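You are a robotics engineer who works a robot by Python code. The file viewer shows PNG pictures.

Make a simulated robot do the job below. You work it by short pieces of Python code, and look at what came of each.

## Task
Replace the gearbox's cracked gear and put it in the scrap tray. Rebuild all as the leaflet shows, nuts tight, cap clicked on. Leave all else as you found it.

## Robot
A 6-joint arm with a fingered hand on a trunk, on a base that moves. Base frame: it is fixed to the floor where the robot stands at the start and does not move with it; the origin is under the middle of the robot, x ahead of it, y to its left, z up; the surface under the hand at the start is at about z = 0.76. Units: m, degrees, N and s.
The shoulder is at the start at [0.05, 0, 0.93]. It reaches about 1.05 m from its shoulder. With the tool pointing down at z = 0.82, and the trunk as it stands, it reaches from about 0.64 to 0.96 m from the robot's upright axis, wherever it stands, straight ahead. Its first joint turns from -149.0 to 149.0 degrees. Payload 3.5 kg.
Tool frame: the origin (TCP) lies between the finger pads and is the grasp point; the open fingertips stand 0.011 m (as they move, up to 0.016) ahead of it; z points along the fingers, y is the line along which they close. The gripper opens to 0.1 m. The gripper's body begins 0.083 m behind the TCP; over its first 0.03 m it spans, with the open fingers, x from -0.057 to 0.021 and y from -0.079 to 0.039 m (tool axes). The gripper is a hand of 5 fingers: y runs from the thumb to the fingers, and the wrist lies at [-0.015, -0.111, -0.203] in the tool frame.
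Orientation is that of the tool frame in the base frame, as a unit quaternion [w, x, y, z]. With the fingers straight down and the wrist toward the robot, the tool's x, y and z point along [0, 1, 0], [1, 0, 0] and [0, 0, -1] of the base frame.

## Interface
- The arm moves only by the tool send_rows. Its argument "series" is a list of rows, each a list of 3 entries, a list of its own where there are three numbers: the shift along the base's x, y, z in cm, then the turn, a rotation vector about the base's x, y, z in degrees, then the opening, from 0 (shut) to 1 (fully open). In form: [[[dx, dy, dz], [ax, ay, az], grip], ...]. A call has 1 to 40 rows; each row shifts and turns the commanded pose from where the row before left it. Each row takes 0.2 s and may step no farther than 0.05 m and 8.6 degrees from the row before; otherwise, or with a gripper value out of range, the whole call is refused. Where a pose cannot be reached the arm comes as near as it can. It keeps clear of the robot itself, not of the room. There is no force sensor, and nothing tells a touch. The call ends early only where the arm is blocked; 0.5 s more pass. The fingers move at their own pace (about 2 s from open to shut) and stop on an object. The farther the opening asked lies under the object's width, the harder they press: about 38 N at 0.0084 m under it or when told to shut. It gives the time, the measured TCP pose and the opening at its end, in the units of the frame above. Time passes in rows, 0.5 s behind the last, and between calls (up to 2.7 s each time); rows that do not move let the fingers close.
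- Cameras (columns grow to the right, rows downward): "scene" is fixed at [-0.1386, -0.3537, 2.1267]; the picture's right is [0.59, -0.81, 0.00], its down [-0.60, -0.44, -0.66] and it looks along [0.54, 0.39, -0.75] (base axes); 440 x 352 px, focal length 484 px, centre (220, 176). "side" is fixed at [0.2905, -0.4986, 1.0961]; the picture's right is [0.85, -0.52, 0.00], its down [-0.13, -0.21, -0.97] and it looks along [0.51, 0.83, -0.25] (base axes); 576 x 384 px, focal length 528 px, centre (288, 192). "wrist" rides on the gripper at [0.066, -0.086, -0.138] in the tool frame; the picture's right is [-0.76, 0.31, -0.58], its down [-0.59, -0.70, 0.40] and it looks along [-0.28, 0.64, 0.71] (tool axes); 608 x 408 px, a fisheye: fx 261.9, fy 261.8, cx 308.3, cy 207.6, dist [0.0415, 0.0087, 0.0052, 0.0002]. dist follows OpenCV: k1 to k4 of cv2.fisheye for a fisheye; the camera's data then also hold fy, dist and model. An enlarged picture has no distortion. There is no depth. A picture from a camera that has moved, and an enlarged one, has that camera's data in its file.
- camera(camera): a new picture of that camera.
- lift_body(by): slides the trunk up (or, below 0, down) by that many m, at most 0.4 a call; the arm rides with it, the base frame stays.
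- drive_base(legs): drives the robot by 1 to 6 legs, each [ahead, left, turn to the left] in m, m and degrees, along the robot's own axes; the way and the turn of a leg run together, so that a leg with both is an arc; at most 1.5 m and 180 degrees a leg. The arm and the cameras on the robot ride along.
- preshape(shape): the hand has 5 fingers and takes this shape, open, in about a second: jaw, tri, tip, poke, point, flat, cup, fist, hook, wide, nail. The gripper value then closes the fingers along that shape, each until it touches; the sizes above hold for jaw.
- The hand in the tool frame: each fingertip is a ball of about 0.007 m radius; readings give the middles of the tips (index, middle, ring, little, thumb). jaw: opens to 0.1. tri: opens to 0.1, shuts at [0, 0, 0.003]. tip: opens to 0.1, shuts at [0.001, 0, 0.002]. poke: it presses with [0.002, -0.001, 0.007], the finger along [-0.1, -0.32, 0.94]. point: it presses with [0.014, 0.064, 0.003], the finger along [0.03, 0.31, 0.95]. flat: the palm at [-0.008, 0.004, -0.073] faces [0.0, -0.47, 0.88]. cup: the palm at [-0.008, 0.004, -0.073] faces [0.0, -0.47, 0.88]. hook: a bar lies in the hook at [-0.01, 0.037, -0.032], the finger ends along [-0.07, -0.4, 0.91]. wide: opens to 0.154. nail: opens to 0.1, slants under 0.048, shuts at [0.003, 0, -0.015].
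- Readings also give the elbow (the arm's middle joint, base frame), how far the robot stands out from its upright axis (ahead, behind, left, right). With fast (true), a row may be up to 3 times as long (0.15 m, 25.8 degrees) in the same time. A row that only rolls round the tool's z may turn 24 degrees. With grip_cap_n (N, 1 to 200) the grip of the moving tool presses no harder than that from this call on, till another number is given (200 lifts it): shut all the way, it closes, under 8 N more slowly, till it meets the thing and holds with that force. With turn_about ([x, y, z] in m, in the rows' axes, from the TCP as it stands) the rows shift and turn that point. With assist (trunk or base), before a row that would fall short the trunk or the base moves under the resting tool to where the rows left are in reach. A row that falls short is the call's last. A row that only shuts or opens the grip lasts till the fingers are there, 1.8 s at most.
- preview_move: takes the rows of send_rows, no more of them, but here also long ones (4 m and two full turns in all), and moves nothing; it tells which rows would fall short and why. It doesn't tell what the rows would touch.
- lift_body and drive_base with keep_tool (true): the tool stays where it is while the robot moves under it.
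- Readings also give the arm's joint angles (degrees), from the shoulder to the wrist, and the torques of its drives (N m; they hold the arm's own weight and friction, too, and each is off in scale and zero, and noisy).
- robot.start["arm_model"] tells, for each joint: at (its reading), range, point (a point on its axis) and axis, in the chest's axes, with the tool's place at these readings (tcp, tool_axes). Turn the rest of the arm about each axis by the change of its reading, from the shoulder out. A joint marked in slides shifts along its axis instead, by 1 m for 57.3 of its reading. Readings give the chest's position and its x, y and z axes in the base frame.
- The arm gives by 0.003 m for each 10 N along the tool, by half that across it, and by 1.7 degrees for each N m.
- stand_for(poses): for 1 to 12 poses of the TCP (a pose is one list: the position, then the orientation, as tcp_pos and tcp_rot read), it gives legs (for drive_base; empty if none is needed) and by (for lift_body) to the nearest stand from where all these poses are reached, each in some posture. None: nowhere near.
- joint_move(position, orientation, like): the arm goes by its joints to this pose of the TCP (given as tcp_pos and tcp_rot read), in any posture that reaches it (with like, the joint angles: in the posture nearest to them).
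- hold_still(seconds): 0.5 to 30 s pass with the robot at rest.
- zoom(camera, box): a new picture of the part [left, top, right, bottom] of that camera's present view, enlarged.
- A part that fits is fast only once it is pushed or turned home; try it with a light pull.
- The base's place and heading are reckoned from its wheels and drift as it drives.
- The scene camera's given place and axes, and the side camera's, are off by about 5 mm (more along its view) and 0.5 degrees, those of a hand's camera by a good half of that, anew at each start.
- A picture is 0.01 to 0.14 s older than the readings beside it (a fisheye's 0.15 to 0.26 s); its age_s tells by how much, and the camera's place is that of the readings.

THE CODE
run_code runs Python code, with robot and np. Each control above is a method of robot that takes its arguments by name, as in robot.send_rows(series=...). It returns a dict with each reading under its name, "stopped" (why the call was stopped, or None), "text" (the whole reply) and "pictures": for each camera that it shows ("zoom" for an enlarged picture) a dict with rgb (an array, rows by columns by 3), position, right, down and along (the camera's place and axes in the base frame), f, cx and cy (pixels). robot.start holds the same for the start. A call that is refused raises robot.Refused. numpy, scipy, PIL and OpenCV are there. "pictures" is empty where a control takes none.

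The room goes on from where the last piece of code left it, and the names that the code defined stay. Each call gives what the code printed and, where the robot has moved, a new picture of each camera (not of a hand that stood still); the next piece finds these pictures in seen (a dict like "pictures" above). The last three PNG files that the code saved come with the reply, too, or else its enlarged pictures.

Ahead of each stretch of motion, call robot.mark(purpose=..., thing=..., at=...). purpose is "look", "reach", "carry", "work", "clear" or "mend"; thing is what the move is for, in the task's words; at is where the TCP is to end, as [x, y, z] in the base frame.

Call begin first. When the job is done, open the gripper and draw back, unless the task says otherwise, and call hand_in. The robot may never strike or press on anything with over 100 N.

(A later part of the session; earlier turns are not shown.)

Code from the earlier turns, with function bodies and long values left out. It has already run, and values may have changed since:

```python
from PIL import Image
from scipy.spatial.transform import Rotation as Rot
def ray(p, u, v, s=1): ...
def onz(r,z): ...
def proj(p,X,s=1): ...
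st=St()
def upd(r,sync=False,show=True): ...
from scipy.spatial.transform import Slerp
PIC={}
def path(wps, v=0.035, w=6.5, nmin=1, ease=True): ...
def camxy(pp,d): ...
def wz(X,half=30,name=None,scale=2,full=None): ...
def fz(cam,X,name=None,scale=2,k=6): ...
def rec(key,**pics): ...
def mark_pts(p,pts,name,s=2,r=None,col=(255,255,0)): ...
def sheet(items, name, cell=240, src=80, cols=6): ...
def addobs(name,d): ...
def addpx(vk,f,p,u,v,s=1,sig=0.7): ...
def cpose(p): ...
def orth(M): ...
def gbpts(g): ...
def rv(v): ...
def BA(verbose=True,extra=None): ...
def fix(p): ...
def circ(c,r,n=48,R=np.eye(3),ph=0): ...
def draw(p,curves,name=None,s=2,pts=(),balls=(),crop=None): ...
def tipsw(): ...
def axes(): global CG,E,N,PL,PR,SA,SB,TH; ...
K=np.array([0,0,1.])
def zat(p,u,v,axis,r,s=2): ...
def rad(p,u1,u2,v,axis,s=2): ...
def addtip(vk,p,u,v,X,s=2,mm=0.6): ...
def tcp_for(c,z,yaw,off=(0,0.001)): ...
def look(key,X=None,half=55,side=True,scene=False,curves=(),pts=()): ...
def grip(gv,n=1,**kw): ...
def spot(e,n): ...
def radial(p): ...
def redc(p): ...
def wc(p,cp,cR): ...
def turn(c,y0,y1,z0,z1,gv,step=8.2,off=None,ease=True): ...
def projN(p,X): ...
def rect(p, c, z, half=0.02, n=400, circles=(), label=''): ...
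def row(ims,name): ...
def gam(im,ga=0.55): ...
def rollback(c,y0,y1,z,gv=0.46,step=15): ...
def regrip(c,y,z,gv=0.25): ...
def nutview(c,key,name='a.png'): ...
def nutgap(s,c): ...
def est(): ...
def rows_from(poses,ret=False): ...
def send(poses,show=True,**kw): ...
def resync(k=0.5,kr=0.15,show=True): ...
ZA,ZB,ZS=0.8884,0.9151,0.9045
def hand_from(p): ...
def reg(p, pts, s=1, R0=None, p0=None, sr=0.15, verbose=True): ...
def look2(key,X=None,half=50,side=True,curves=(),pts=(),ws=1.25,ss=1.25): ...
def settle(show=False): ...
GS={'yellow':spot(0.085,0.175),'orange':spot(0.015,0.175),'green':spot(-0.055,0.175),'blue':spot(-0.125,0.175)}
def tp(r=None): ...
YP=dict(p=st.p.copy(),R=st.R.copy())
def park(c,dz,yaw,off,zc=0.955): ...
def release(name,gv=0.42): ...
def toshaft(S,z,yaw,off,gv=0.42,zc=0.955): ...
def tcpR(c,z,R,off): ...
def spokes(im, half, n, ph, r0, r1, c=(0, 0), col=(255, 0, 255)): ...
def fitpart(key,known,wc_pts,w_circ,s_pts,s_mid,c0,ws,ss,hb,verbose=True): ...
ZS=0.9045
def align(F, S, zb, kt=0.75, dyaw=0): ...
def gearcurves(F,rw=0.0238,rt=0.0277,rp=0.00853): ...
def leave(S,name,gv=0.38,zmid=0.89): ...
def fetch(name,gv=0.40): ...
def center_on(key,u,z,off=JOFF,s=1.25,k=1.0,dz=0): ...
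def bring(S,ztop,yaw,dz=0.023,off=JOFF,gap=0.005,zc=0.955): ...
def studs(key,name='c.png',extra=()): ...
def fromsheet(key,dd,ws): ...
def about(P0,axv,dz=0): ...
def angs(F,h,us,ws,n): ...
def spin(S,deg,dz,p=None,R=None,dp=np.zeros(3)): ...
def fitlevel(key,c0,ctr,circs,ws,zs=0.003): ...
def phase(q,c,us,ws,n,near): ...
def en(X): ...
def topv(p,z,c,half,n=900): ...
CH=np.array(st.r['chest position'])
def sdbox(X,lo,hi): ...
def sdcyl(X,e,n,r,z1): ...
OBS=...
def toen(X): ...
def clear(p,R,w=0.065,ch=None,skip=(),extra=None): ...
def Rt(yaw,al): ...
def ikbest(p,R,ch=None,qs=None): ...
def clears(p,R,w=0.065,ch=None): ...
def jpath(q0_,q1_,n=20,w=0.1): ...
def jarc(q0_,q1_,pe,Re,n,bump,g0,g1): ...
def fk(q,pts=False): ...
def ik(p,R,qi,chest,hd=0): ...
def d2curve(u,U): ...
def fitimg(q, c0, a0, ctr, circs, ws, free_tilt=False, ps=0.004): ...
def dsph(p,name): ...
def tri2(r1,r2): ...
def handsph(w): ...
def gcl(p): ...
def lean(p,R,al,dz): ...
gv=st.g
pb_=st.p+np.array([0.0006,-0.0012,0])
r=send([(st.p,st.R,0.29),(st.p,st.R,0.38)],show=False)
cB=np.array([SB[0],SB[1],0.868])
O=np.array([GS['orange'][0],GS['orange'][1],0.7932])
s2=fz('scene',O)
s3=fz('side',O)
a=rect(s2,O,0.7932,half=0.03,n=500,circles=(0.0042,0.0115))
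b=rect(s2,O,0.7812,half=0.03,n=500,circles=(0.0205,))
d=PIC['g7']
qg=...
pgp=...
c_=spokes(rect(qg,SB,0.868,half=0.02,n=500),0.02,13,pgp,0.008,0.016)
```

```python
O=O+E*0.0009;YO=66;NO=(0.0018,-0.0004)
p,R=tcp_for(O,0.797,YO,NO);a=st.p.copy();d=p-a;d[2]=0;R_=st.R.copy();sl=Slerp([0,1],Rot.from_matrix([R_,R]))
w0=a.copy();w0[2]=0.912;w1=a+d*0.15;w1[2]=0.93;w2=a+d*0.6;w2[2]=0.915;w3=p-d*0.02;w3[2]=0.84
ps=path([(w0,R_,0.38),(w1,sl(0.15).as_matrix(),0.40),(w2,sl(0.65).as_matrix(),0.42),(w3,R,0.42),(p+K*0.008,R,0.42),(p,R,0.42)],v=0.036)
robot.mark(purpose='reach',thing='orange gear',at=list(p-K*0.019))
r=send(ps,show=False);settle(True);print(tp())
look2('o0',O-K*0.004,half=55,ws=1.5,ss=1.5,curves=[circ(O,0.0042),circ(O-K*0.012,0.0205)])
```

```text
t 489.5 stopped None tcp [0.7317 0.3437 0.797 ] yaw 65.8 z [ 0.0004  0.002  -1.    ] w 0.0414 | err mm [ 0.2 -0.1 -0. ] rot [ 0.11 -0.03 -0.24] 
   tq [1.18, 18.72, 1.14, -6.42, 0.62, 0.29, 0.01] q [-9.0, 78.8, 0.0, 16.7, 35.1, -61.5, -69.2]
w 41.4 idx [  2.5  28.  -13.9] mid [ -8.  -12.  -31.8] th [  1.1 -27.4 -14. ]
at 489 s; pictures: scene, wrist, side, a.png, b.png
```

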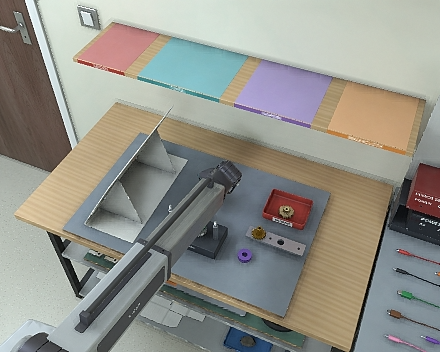

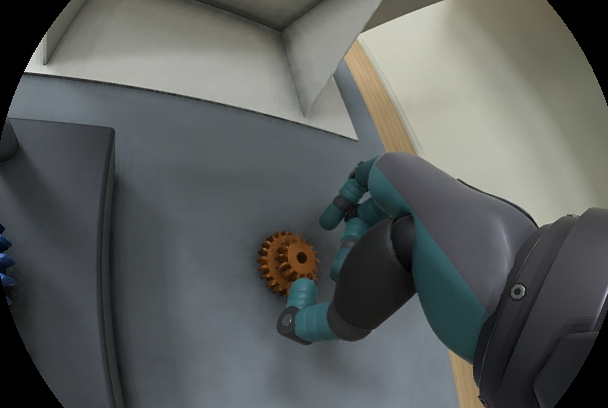

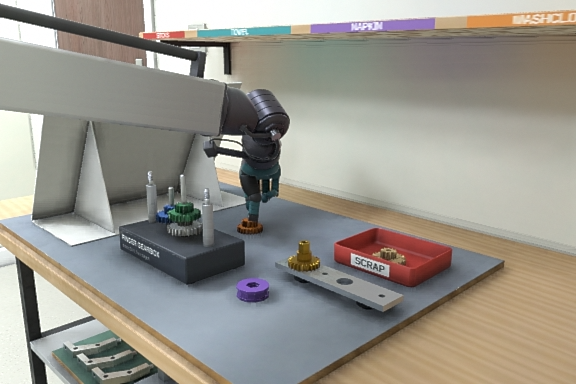

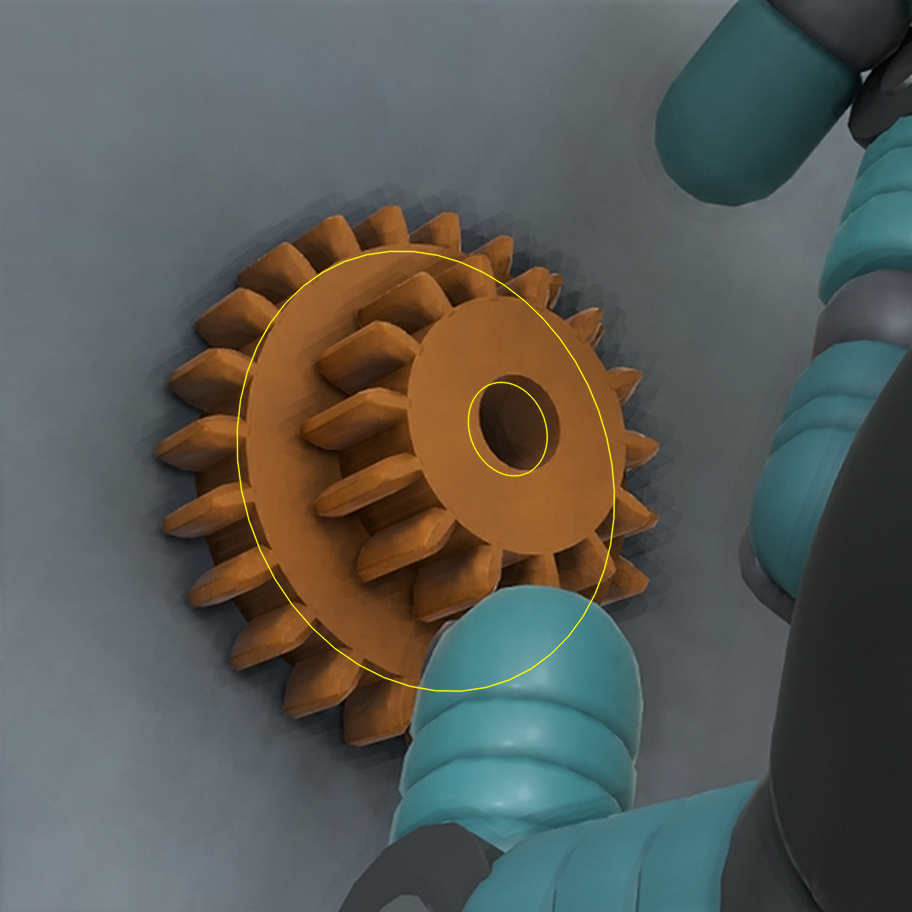

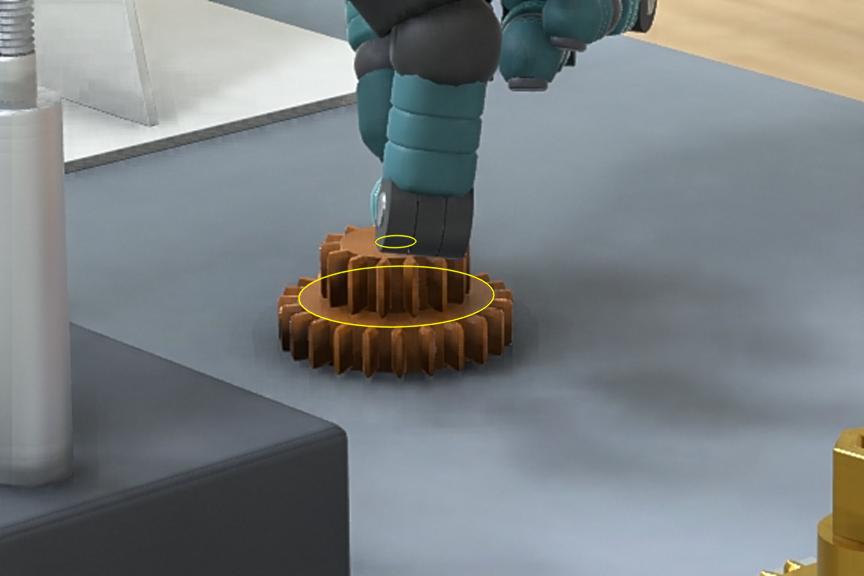

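```python
q,c=fitlevel('o0',O,[(0,(519,423))],[(0.012,0.0205,[(247,450),(257,345),(298,290),(338,262),(385,247),(430,245),(262,535),(295,595),(335,645),(385,674)]),(0,0.0115,[(407,385),(428,332),(470,301),(520,298),(590,345),(626,420),(622,480),(575,544),(520,552),(475,537),(435,495),(413,440)])],1.5)
pow_=phase(q,c-K*0.012,[(247,423),(252,362),(280,307),(248,492),(275,560),(312,620),(361,664),(317,273),(362,251),(408,243)],1.5,23,-90)
pop=phase(q,c,[(407,404),(418,344),(451,308),(421,464),(453,519),(500,550),(549,552),(592,530),(625,440),(614,385),(617,490)],1.5,14,0)
for k_ in range(1,4):
    yp=TH+pop+360/28+k_*360/14
    rot=[(-86.1-pow_)+j*360/23 for j in range(2,9)];print('pick yaw %.1f'%yp,[round(yp+x,1) for x in rot if 130<yp+x<156])
```

```text
shift [-1.07 -0.62  3.52] in tool [ 2.49 -1.35  0.3 ] res [ 0.8  0.  -1.8  2.7 -0.  -1.1 -1.6 -0.7  0.4 -0.   2.5  0.7  0.5  0.
 -0.4  0.2  0.2  1.7 -0.6 -1.5 -2.1 -0.1 -0.5 -1.5  1.2]
[[167.0, 20.2], [151.7, 20.8], [134.9, 20.8], [-176.3, 20.7], [-159.2, 20.4], [-142.8, 20.7], [-126.8, 20.9], [120.0, 20.5], [104.3, 20.4], [89.4, 20.5]] tooth nearest -90: -82.5
[[167.8, 11.5], [140.1, 11.7], [114.8, 11.6], [-166.1, 11.2], [-139.5, 11.5], [-114.1, 11.5], [-88.5, 11.2], [-61.5, 11.2], [-11.9, 11.4], [13.6, 11.6], [-36.5, 11.2]] tooth nearest 0: -11.8
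pick yaw 39.5 [np.float64(145.4)]
pick yaw 65.2 [np.float64(139.8), np.float64(155.5)]
pick yaw 90.9 [np.float64(134.2), np.float64(149.9)]
at 489 s; pictures: none, as the robot has not moved
```

```python
p1,R1=tcp_for(0.5*c+0.5*(c-K*0.0035+0),0.7761,65.4,NO)
# lateral place of the gear at the nominal height, from the same ray
cn=onz(ray(q,519,423,1.5),0.7932+0.002);p1,R1=tcp_for(cn,0.7761,65.4,NO);print((p1-st.p)*1000)
robot.mark(purpose='reach',thing='orange gear',at=list(p1))
r=send([(p1+K*0.016,R1,0.41),(p1+K*0.009,R1,0.40),(p1+K*0.003,R1,0.39),(p1,R1,0.38),(p1,R1,0.30),(p1,R1,0.23)],show=False,grip_cap_n=10);settle(True);print(np.array(st.r['fingertips'])[[0,4]]*1000)
look2('o1',O-K*0.004,half=55,ws=1.5,ss=1.5)
cc=st.p+st.R@np.array([0.0012,-0.001,-0.0181]);draw(wc(PIC['o1']['w'],st.p,st.R),[circ(cc,0.0042),circ(cc,0.0115),circ(cc-K*0.012,0.0205)],'a.png',s=1.5);
```

```text
[ -0.1062  -0.0602 -20.9284]
t 492.4 stopped None tcp [0.732  0.3436 0.7781] yaw 65.3 z [-0.0004 -0.002  -1.    ] w 0.0268 | err mm [ 0.6 -0.1  2. ] rot [-0.11  0.02 -0.11] 
   tq [0.64, 17.45, 1.23, -7.09, 0.55, 0.14, 0.01] q [-9.0, 77.4, 0.0, 16.9, 35.4, -60.1, -69.7]
[[  2.8  19.9 -15.2]
 [  2.5 -20.3 -15. ]]
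at 492 s; pictures: scene, wrist, side, b.png, a.png
```

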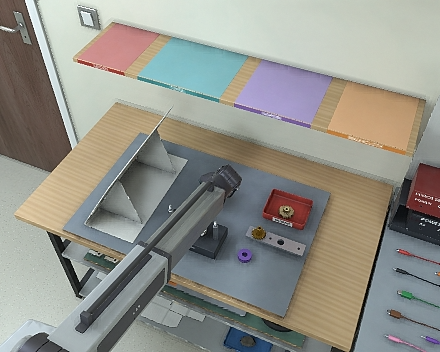

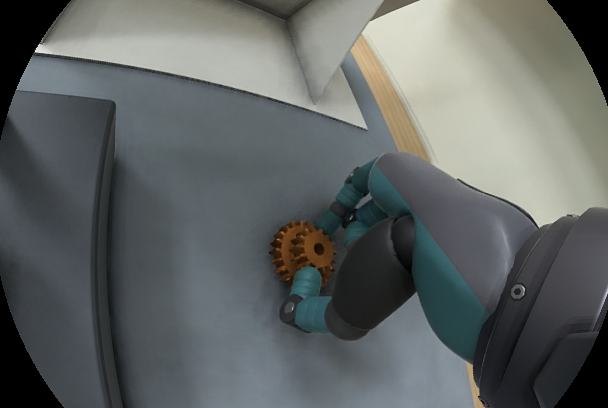

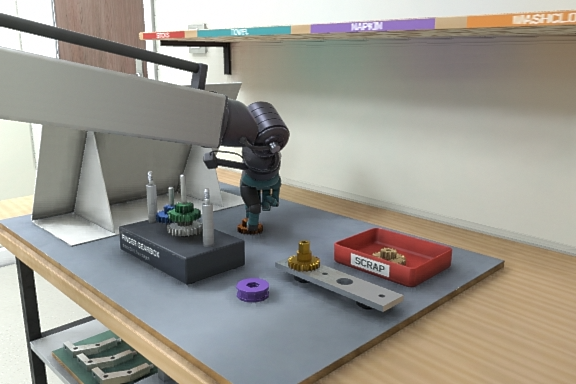

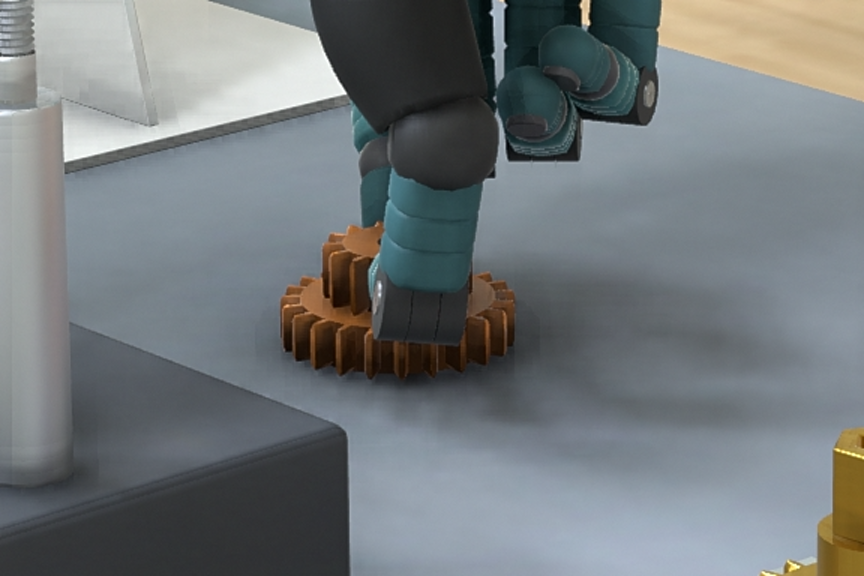

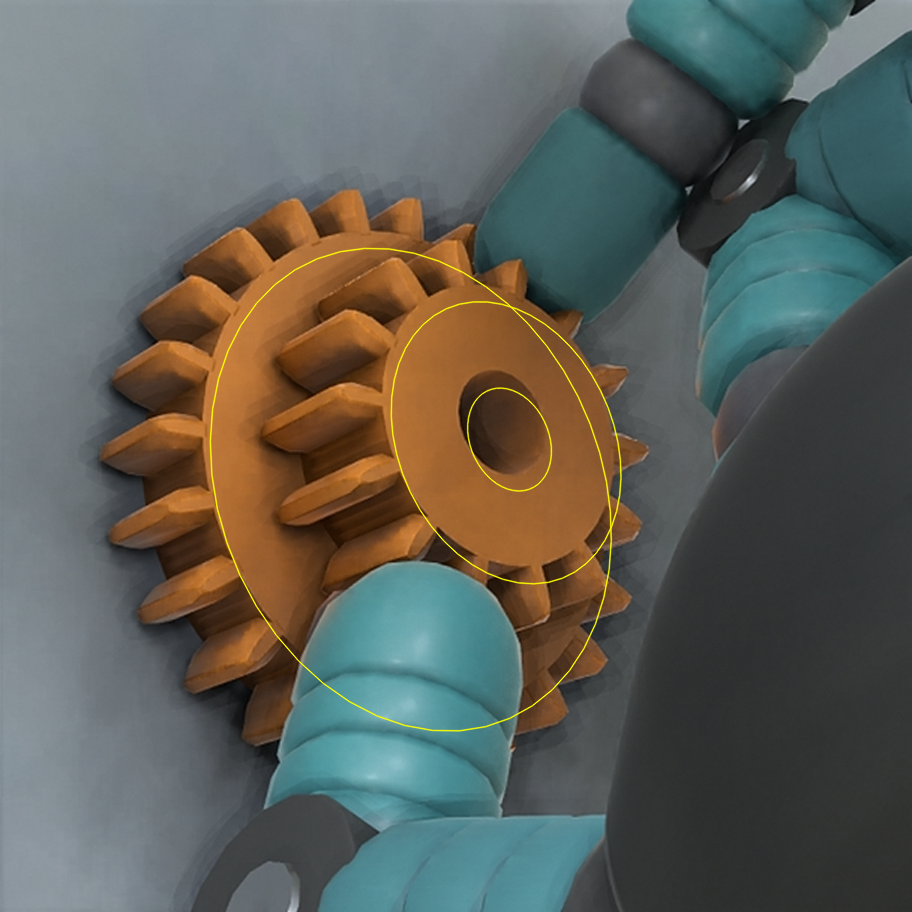

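```python
q,c=fitlevel('o1',cc,[(0,(501,422))],[(0.012,0.0207,[(203,450),(214,340),(255,278),(300,246),(350,232),(400,235),(218,535),(255,605),(290,648)]),(0,0.0115,[(383,390),(400,328),(448,287),(495,287),(560,328),(611,430),(607,500),(563,558),(510,565),(455,548),(410,490),(390,440)])],1.5)
pow_=phase(q,c-K*0.012,[(203,426),(209,358),(236,299),(207,500),(236,569),(274,633),(272,260),(316,239),(366,232)],1.5,23,-90)
YOP=[65.4+(-86.1-pow_)+j*360/23 for j in range(3,8)];print(np.round(YOP,1))
YP_=min(YOP,key=lambda y:abs(y-144));YP_=YP_+np.clip(143-YP_,-2,2);print(YP_)
offO=(st.R.T@(c-st.p))[:2]
gv=st.g;p,R=tcp_for(SA,ZA+0.0045+0.0035,YP_,offO);a=st.p.copy();d=p-a;d[2]=0;sl=Slerp([0,1],Rot.from_matrix([st.R,R]))
w0=a+K*0.018;w1=a+d*0.06;w1[2]=0.85;w2=a+d*0.45;w2[2]=0.915;w3=a+d*0.85;w3[2]=0.918
ps=path([(w0,st.R,gv),(w1,sl(0.1).as_matrix(),gv),(w2,sl(0.55).as_matrix(),gv),(w3,sl(0.93).as_matrix(),gv),(p+K*0.012,R,gv),(p,R,gv)],v=0.028,w=6.5)
ps=[(a+K*0.003,st.R,gv)]+ps[1:]
_g=OBS['gears'];OBS['gears']=lambda X:sdbox(X,[-0.046,-0.028,0.7],[0.046,0.028,0.868]);OBS.pop('ora',None)
print([(round(clear(p_,R_,0.025)[0]*1000),clear(p_,R_,0.025)[1]) for p_,R_,g_ in ps[-12:]])
print([round(np.hypot(*(p_[:2]-SB[:2]))*1000) for p_,R_,g_ in ps[-12:]],[round(p_[2],3) for p_,R_,g_ in ps[-12:]])
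pr=robot.preview_move(series=rows_from(ps+[(p-K*0.035,R,gv)]));print(pr['text'][:300])
```

```text
shift [-0.9   1.08  0.27] in tool [  2.46  -0.39 -18.37] res [ 0.6  0.6 -1.6  0.6 -0.5 -0.6 -0.2 -0.1  0.6 -0.   0.1 -0.2 -0.3  1.1
  1.   0.2  0.1 -0.3  0.  -0.6  3.  -0.2 -0.8  0.1]
[[167.4, 20.4], [151.4, 20.7], [134.5, 20.7], [-176.2, 20.8], [-160.3, 20.5], [-144.6, 20.9], [119.4, 20.8], [104.8, 20.7], [89.4, 20.6]] tooth nearest -90: -83.0
[109.3 124.9 140.6 156.2 171.9]
142.58035514939382
[(88, 'shelf'), (84, 'shelf'), (83, 'shelf'), (84, 'shelf'), (72, 'gears'), (61, 'gears'), (51, 'gears'), (43, 'gears'), (33, 'A'), (21, 'A'), (13, 'A'), (7, 'A')]
[160, 149, 135, 121, 108, 95, 83, 70, 57, 43, 38, 38] [np.float64(0.874), np.float64(0.889), np.float64(0.902), np.float64(0.911), np.float64(0.915), np.float64(0.916), np.float64(0.917), np.float64(0.918), np.float64(0.918), np.float64(0.917), np.float64(0.907), np.float64(0.896)]
every row is in reach
fingertips at the last pose, as now bent (base frame): [[0.546, 0.304, 0.878], [0.581, 0.29, 0.91], [0.593, 0.3, 0.917], [0.596, 0.308, 0.925], [0.579, 0.279, 0.878]]
at 492 s; pictures: scene, wrist, side
```

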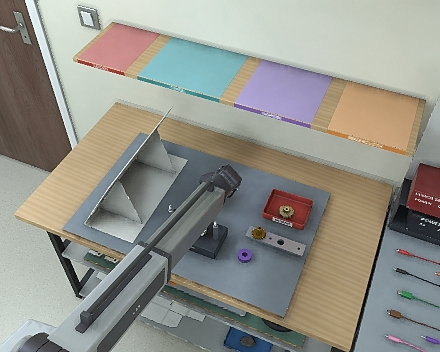

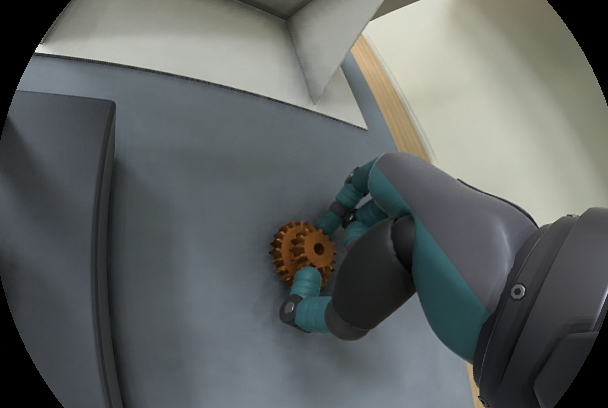

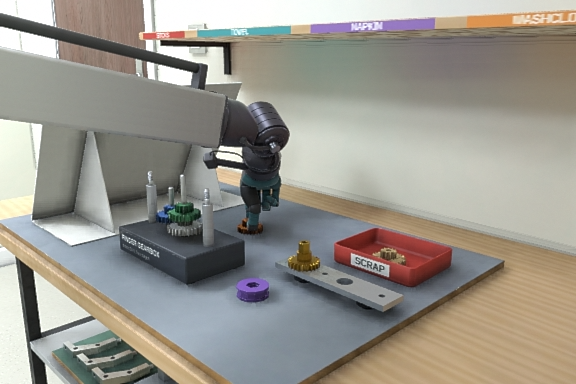

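```python
robot.mark(purpose='carry',thing='orange gear',at=[SA[0],SA[1],0.861])
r=send(ps,show=False);settle();settle(True);print(tp())
cA=np.array([SA[0],SA[1],ZA+0.0045+0.022])
look2('o2',cA-K*0.012,half=55,curves=[circ(cA,0.0042),circ(cA-K*0.012,0.0207),circ([SB[0],SB[1],ZB],0.004)],ws=1.5,ss=1.5);studs('o2',extra=[('B',np.array([SB[0],SB[1],ZB]))])
```

```text
t 497.1 stopped None tcp [0.5631 0.2941 0.8965] yaw 142.5 z [-0.0009 -0.0027 -1.    ] w 0.0254 | err mm [-0.  -1.1  0.1] rot [-0.15  0.05 -0.12] 
   tq [0.89, 16.84, 1.23, -3.56, 0.55, -0.81, 0.01] q [-9.7, 86.1, 0.0, 13.8, 28.1, -110.8, -128.7]
w 25.4 idx [  2.6  20.8 -13.7] mid [ -8.7 -15.8 -48.8] th [  2.2 -19.7 -15.8]
at 497 s; pictures: scene, wrist, side, a.png, b.png, c.png
```

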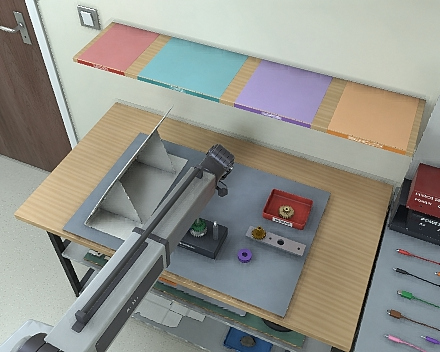

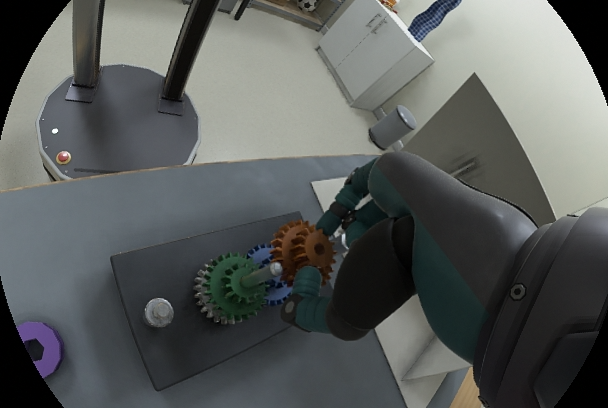

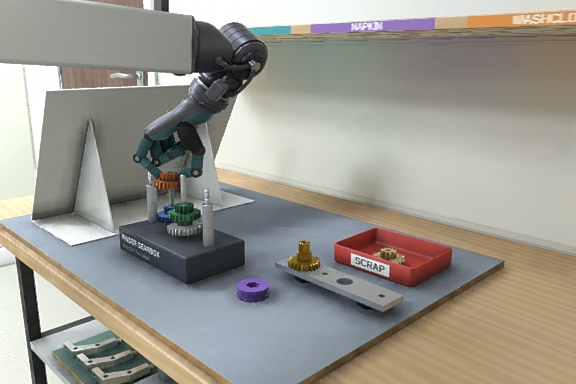

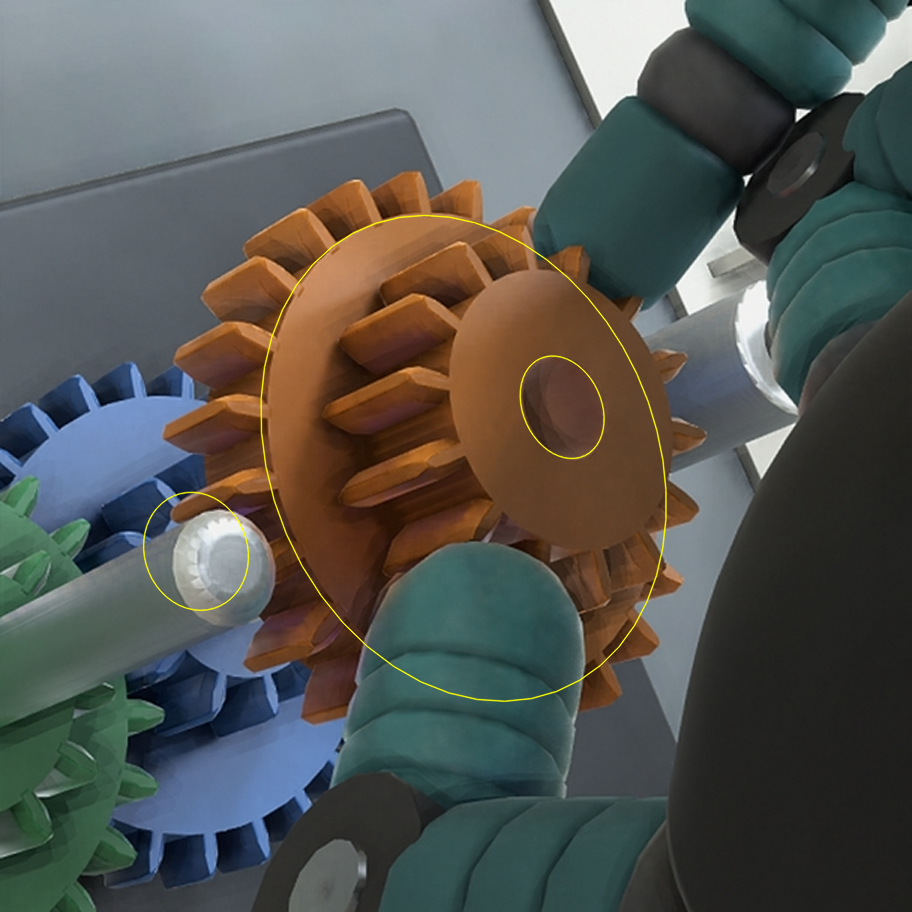

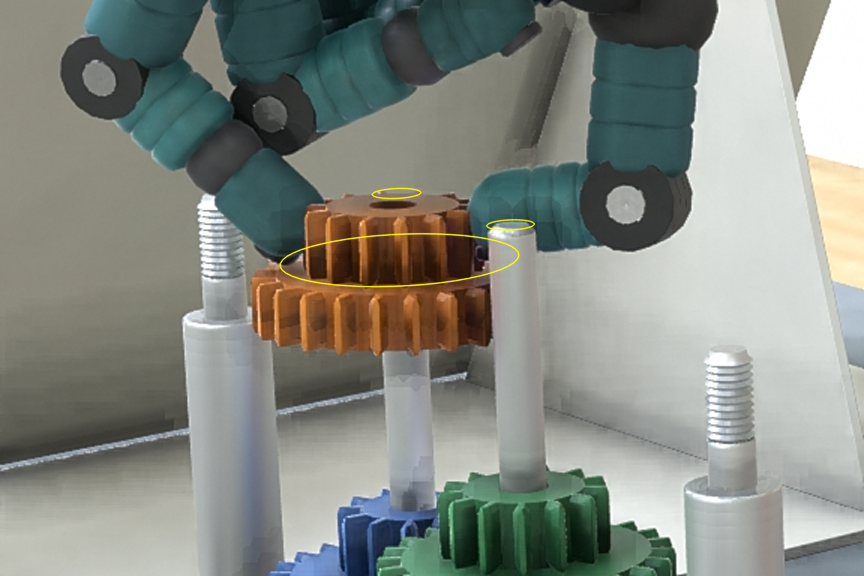

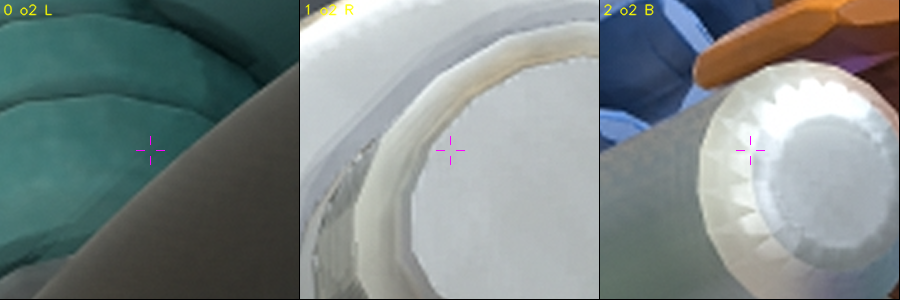

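```python
d=PIC['o2'];zR=wz(PR+K*ZS,26,full=wc(d['full'],d['cp'],d['cR']));Image.fromarray(zR['rgb']).save('c.png')
zB=wz(np.array([SB[0],SB[1],0.868]),26,full=wc(d['full'],d['cp'],d['cR']));row([zR['rgb'],gam(zB['rgb'],0.7)],'c.png')
```

```text
at 497 s; pictures: c.png
```

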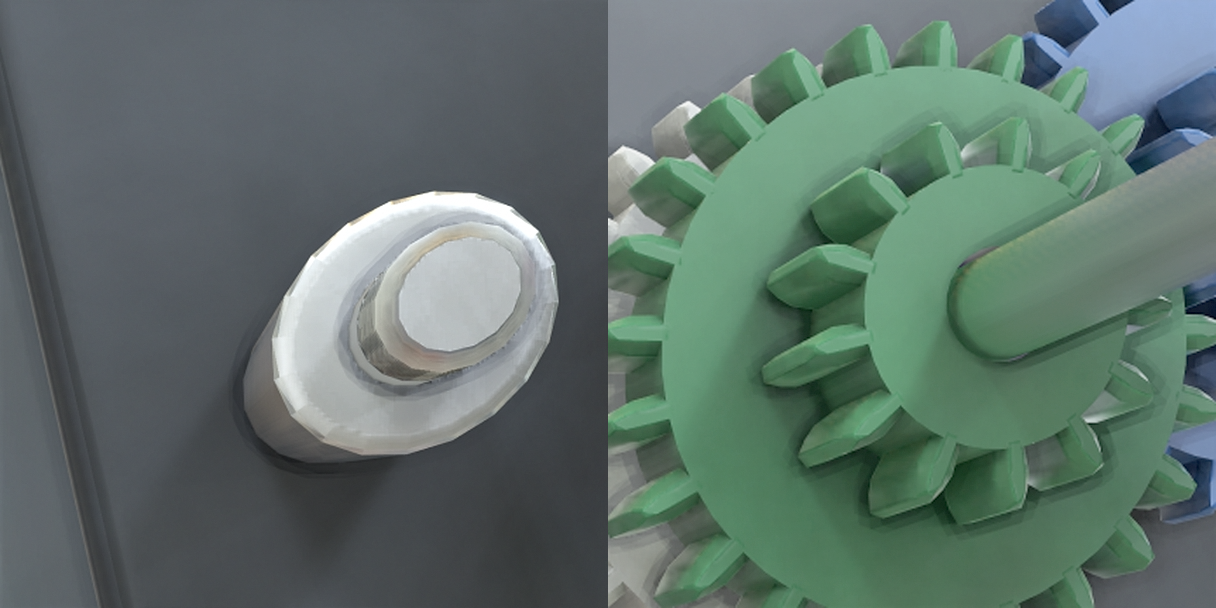

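```python
def viaz(key,z,u,ws):
    d=PIC[key];q=fix(wc(d['w'],d['cp'],d['cR']));o,dr=ray(fix(wc(z,d['cp'],d['cR'])),*u);return tuple(proj(q,o+dr*0.2,ws))
kn=[(PR+K*ZS,viaz('o2',zR,(459,294),1.5)),(np.array([SB[0],SB[1],0.868]),viaz('o2',zB,(997-608,307),1.5))]+fromsheet('o2',{2:(829,183)},1.5)
F=fitpart('o2',kn,[(0,(566,406))],[(0.012,0.0207,[(268,430),(279,322),(318,262),(360,229),(410,215),(460,216),(283,520),(322,590),(352,627)]),(0,0.0115,[(449,375),(466,310),(512,271),(560,272),(622,312),(675,415),(668,485),(625,541),(575,549),(520,531),(476,474),(456,425)])],[(0,(393,204))],[],cA,1.5,1.5,0.022)
print('bottom - shaft mm',(F['bot']-[SA[0],SA[1],ZA])*1000)
cv=gearcurves(F,0.0207,0.025,0.0115)
draw(F['q'],cv+[circ([SB[0],SB[1],ZB],0.003)],'a.png',s=1.5);draw(PIC['o2']['s'],cv,'b.png',s=1.5)
angs(F,0.012,[(268,406),(273,340),(300,282),(272,480),(340,615),(333,244),(378,221),(426,214)],1.5,23)
qz=fix(wc(zB,F['hp'],F['hR']));phase(qz,np.array([SB[0],SB[1],0.868]),[(868-608,265),(904-608,203),(955-608,172),(1018-608,168),(1072-608,192),(868-608,335),(900-608,400),(950-608,440),(1015-608,448),(1075-608,422),(1114-608,368)],1,13,90)
```

```text
hand-cmd [-1.31 -1.99 -1.06] [-0.01  0.11 -0.15] | top [0.5606 0.2917 0.9134] bottom [0.5602 0.2916 0.8914] tilt deg [1.02 0.44] sd [0.12 0.19 0.17] [0.45 0.54] 
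res [-0.4  0.2  0.6 -0.7  0.6 -0.9 -0.2  0.6 -1.   0.8 -0.2  0.1 -0.5 -0.
  1.  -0.1 -0.  -0.3  0.1  1.   0.4 -0.4  1.1 -0.4 -0.2 -0.5  1.6 -0.6
 -0.8 -1.3 -0.9]
bottom - shaft mm [-1.6964 -1.456   3.0497]
[[-115.7, 20.5], [-131.2, 20.9], [-147.8, 20.8], [-99.3, 20.8], [-67.0, 20.8], [-162.0, 20.9], [-177.1, 20.7], [168.0, 20.6]] tooth nearest -90: -83.7
[[-127.2, 10.5], [-156.3, 10.6], [178.3, 10.6], [150.3, 10.6], [124.0, 10.7], [-99.2, 10.2], [-69.3, 10.1], [-42.0, 10.3], [-13.6, 10.4], [14.5, 10.6], [42.5, 10.6]] tooth nearest 90: 95.9
at 497 s; pictures: a.png, b.png
```

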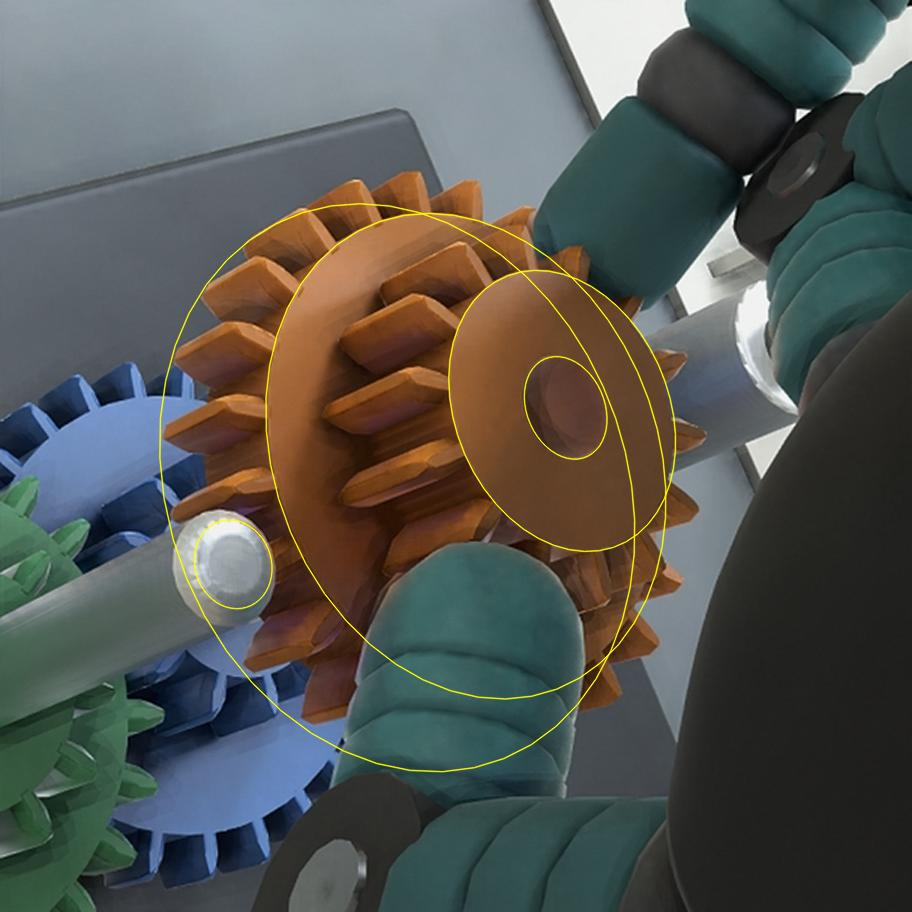

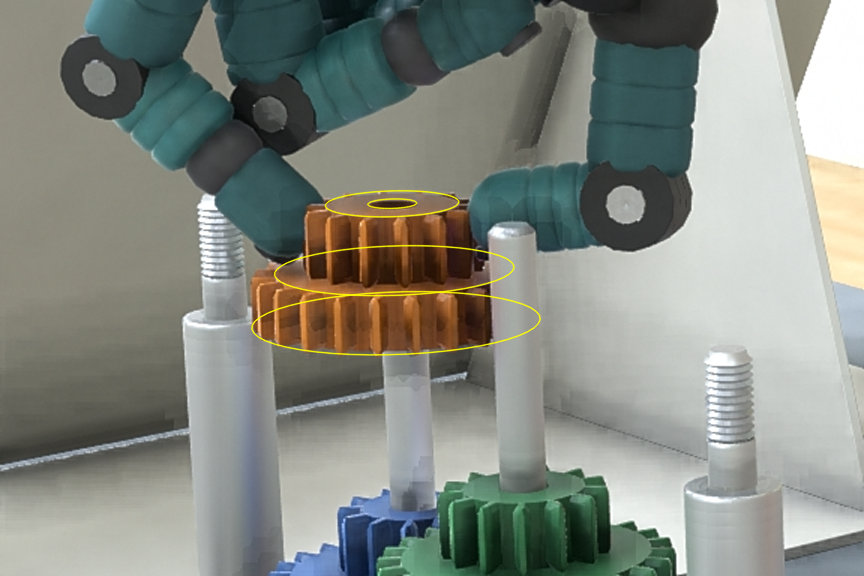

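```python
p1,R1=align(F,SA,ZA+0.002,kt=0.6,dyaw=-1.3);dd=p1-st.p;dd[2]=0;p1=p1+dd*0.15
r=send([(p1+K*0.0005,R1,st.g),(p1,R1,st.g)],show=False);settle(True)
cA=np.array([SA[0],SA[1],ZA+0.002+0.022])
look2('o3',cA-K*0.012,half=55,ws=1.5,ss=1.5,curves=[circ(cA,0.0042),circ(cA,0.0115),circ(cA-K*0.012,0.0207)])
hp=p1-dd*0.15+F['dp']
draw(wc(PIC['o3']['w'],hp,(F['hR']@PIC['o2']['cR'].T)@st.R),[circ(cA,0.0042),circ(cA-K*0.012,0.0207),circ([SB[0],SB[1],ZB],0.003)],'a.png',s=1.5);
```

```text
t 498.2 stopped None tcp [0.5657 0.2945 0.8963] yaw 141.2 z [ 0.0126  0.006  -0.9999] w 0.0254 | err mm [ 0.7 -2.3  0.9] rot [ 0.1  -0.11 -0.1 ] 
   tq [0.95, 16.67, 1.18, -3.57, 0.57, -0.77, 0.0] q [-9.5, 86.1, 0.0, 13.7, 28.7, -109.6, -128.0]
at 498 s; pictures: scene, wrist, side, b.png, a.png
```

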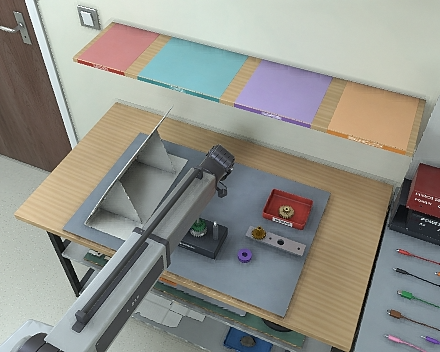

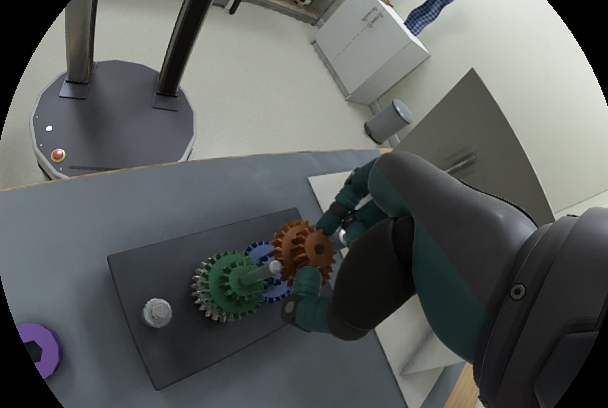

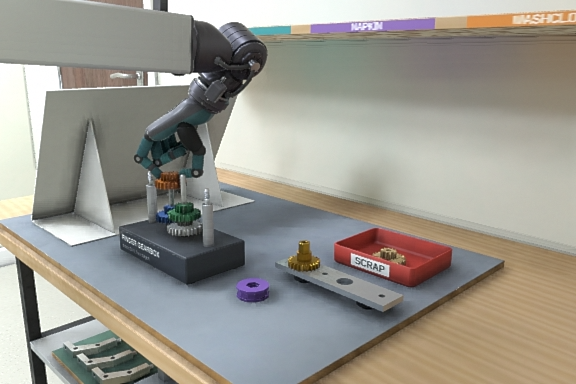

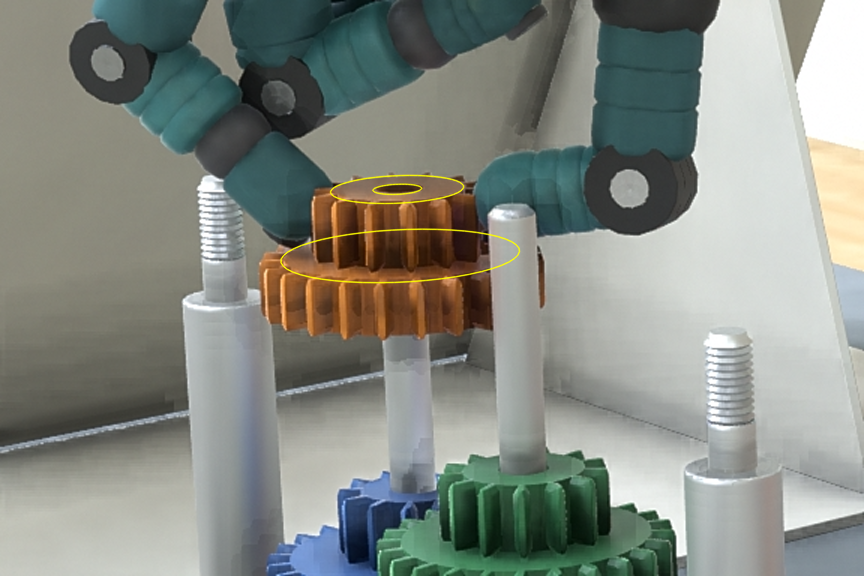

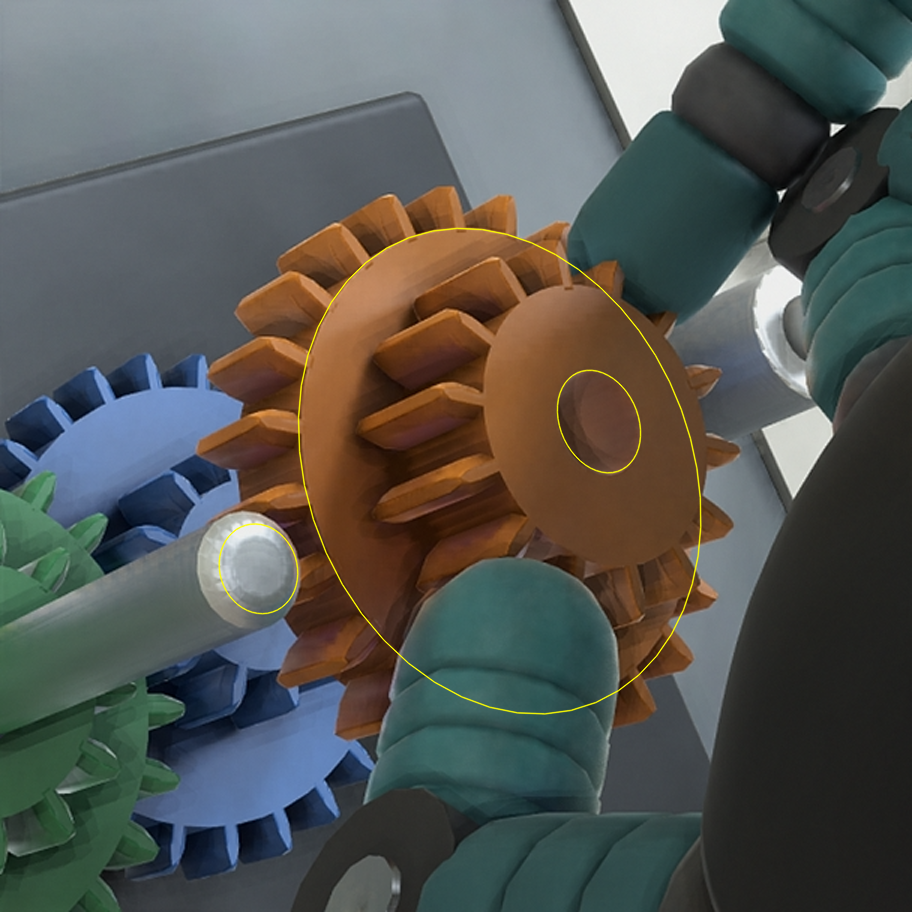

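```python
pa,Ra=st.p.copy(),st.R.copy();gv=st.g;tq0=st.r['joint torques'][1]
def guarded(pa,Ra,stages,gv,lim=3.0):
    t0=st.r['joint torques'][1]
    for zs in stages:
        r=send([(pa-K*z,Ra,gv) for z in zs],show=False)
        print('down %.1f'%(zs[-1]*1000),'ez %.1f'%((st.mp[2]-st.p[2])*1000),'tq',r['joint torques'])
        if t0-r['joint torques'][1]>lim or r['stopped']: print('resistance');return False
    return True
robot.mark(purpose='carry',thing='orange gear',at=list(pa-K*0.033))
ok=guarded(pa,Ra,[(0.002,0.004,0.007),(0.011,0.016,0.021,0.0245,0.0275),(0.030,0.0325)],gv)
settle(True);print(tp());cA=np.array([SA[0],SA[1],0.8794])
look2('o4',cA-K*0.012,half=55,ws=1.5,ss=1.5,curves=[circ(cA,0.0042),circ(cA,0.0115),circ(cA-K*0.012,0.0207)])
```

```text
down 7.0 ez 1.0 tq [1.2, 16.82, 1.37, -3.75, 0.52, -0.77, 0.01]
down 27.5 ez 2.0 tq [0.21, 16.35, 1.25, -5.6, 0.61, -1.39, 0.04]
down 32.5 ez 1.4 tq [0.95, 16.27, 1.22, -5.84, 0.5, -1.1, 0.04]
t 502.0 stopped None tcp [0.5654 0.2935 0.8644] yaw 141.2 z [ 0.0126  0.006  -0.9999] w 0.0234 | err mm [ 0.4 -3.3  1.5] rot [ 0.1  -0.11 -0.1 ] 
   tq [0.85, 16.55, 1.23, -5.13, 0.5, -1.0, 0.03] q [-9.5, 83.5, 0.0, 13.8, 28.2, -107.4, -129.3]
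w 23.4 idx [  3.   19.2 -14.5] mid [ -8.6 -12.7 -36.6] th [  1.5 -19.3 -15.1]
at 502 s; pictures: scene, wrist, side, a.png, b.png
```

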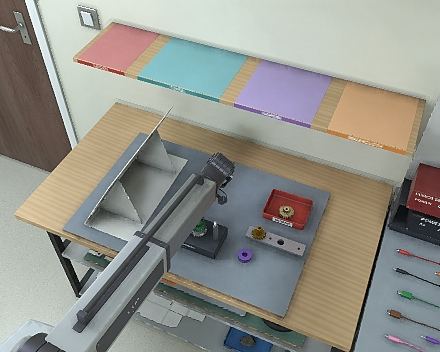

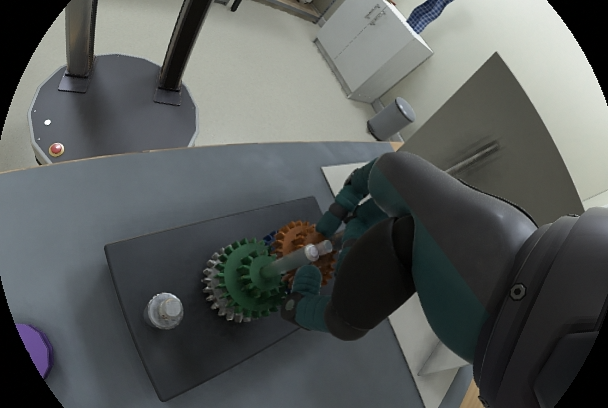

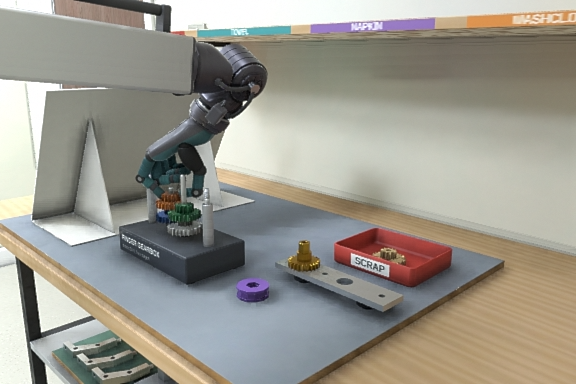

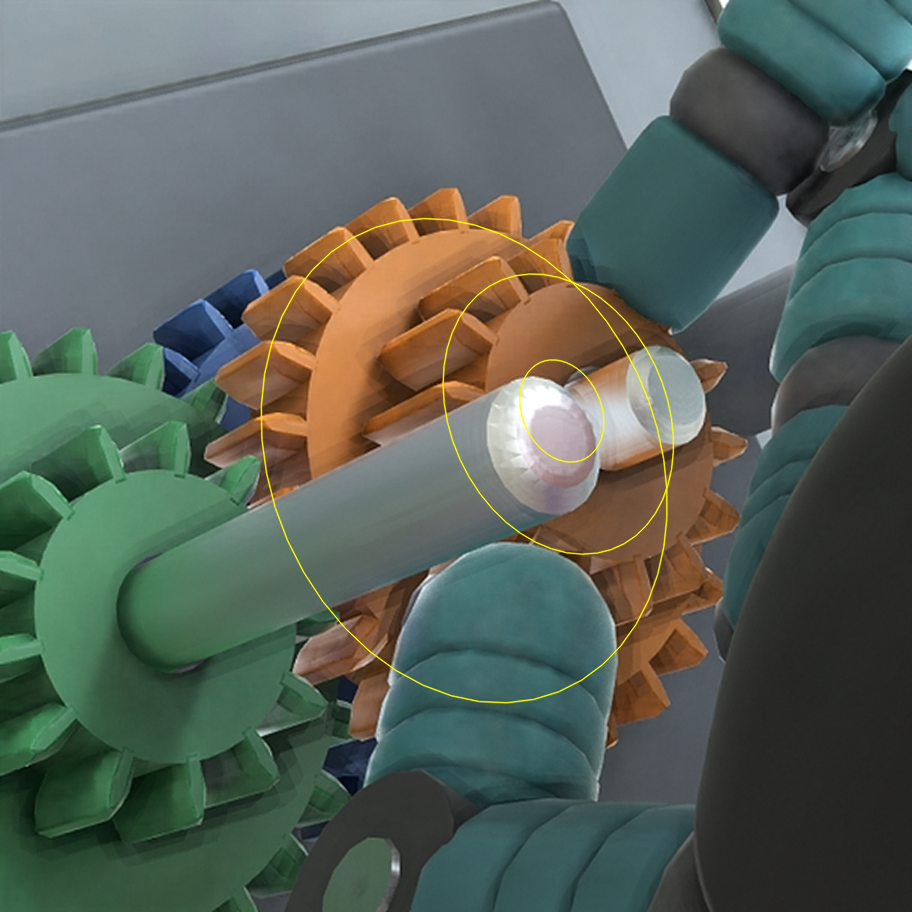

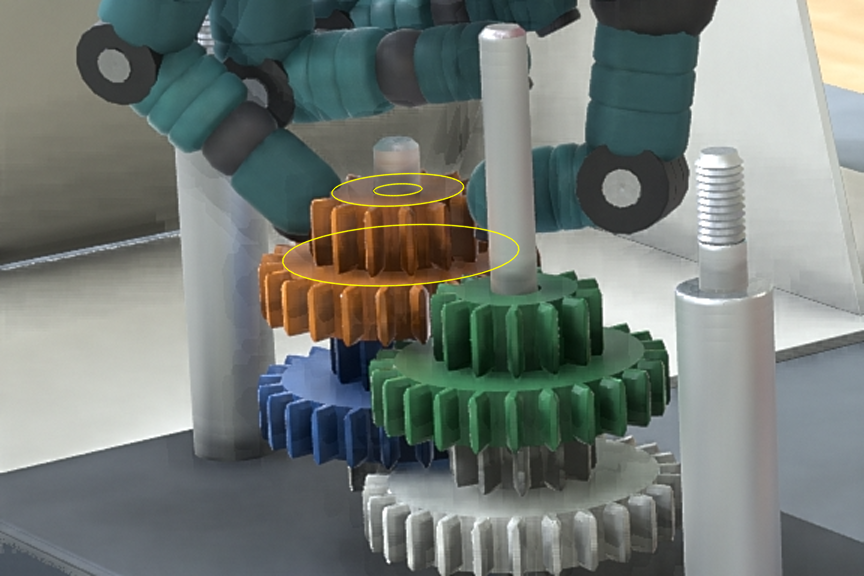

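```python
robot.mark(purpose='clear',thing='orange gear',at=[SA[0],SA[1],0.92])
a=st.p.copy();R_=st.R.copy()
r=send([(a,R_,0.31),(a,R_,0.39),(a+K*0.008,R_,0.39),(a+K*0.025,R_,0.39),(a+K*0.045,R_,0.39)],show=False)
print(YP if not isinstance(YP,dict) else {k:v for k,v in YP.items() if k!='w'})
Yc=GS['yellow']-E*0.0035-N*0.002
p,R=tcp_for(Yc,0.872,TH,(0,0.0003));a=st.p.copy();d=p-a;d[2]=0;sl=Slerp([0,1],Rot.from_matrix([R_,R]))
w1=a+d*0.05;w1[2]=0.925;w2=a+d*0.45;w2[2]=0.93;w3=a+d*0.9;w3[2]=0.895
ps=path([(w1,sl(0.06).as_matrix(),0.40),(w2,sl(0.45).as_matrix(),0.7),(w3,sl(0.9).as_matrix(),1.0),(p,R,1.0)],v=0.036,w=8.0)
print([round(clear(p_,R2,g_*0.1)[0]*1000) for p_,R2,g_ in ps])
pr=robot.preview_move(series=rows_from(ps));print(pr['text'][:100])
if 'every row' in pr['text']:
    robot.mark(purpose='reach',thing='yellow gear',at=list(p*[1,1,0]+K*0.8047))
    r=send(ps,show=False);r=robot.preshape(shape='tri');upd(r);st.g=1.0
    r=send([(p-K*0.006,R,0.85),(p-K*0.02,R,0.7),(p-K*0.036,R,0.62),(p-K*0.047,R,0.62),(p-K*0.051,R,0.62)],show=False);settle(True);print(tp())
    cY=Yc*[1,1,0]+K*0.8052
    look2('y0',cY+K*0.008,half=60,ws=1.5,ss=1.5,curves=[circ(cY,0.0195),circ(cY+K*0.0276,0.0042)])
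    s=fz('side',np.array([SA[0],SA[1],0.87]));s2=fz('scene',np.array([SA[0],SA[1],0.87]));rec('oa',s=s,sc=s2)
    row([rect(s2,SA,0.8794,half=0.022,n=500,circles=(0.0115,)),rect(s,SA,0.8794,half=0.022,n=500,circles=(0.0115,))],'c.png')
```

```text
{'p': array([0.6895, 0.1009, 0.8042]), 'R': array([[-0.2206,  0.9754, -0.0001],
       [ 0.9754,  0.2206,  0.    ],
       [ 0.    , -0.0001, -1.    ]])}
[12, 10, 15, 22, 17, 18, 23, 30, 39, 47, 56, 64, 72, 80, 79, 71, 60, 52, 49]
every row is in reach
fingertips at the last pose, as now bent (base frame): [[0.717, 0.104, 0.887],
t 509.8 stopped None tcp [0.6909 0.0967 0.8736] yaw 12.7 z [ 0.0034 -0.0053 -1.    ] w 0.0996 | err mm [-0.  -0.9  1.6] rot [-0.3  -0.19 -0.09] 
   tq [0.96, 15.68, 1.38, -4.68, 0.3, 0.92, 0.04] q [5.3, 83.4, 0.0, 9.2, 14.3, -48.6, -24.5]
t 511.7 stopped None tcp [0.6914 0.0958 0.8227] yaw 12.7 z [ 0.0034 -0.0053 -1.    ] w 0.0627 | err mm [ 0.5 -1.8  1.7] rot [-0.3  -0.19 -0.09] 
   tq [0.97, 15.59, 1.26, -6.1, 0.26, 0.88, 0.0] q [5.5, 78.9, 0.0, 9.7, 15.5, -44.3, -26.3]
w 62.7 idx [ 8.6 37.8  4.2] mid [-8.8 37.9  4. ] th [ -0.2 -39.2   3. ]
at 512 s; pictures: scene, wrist, side, a.png, b.png, c.png
```

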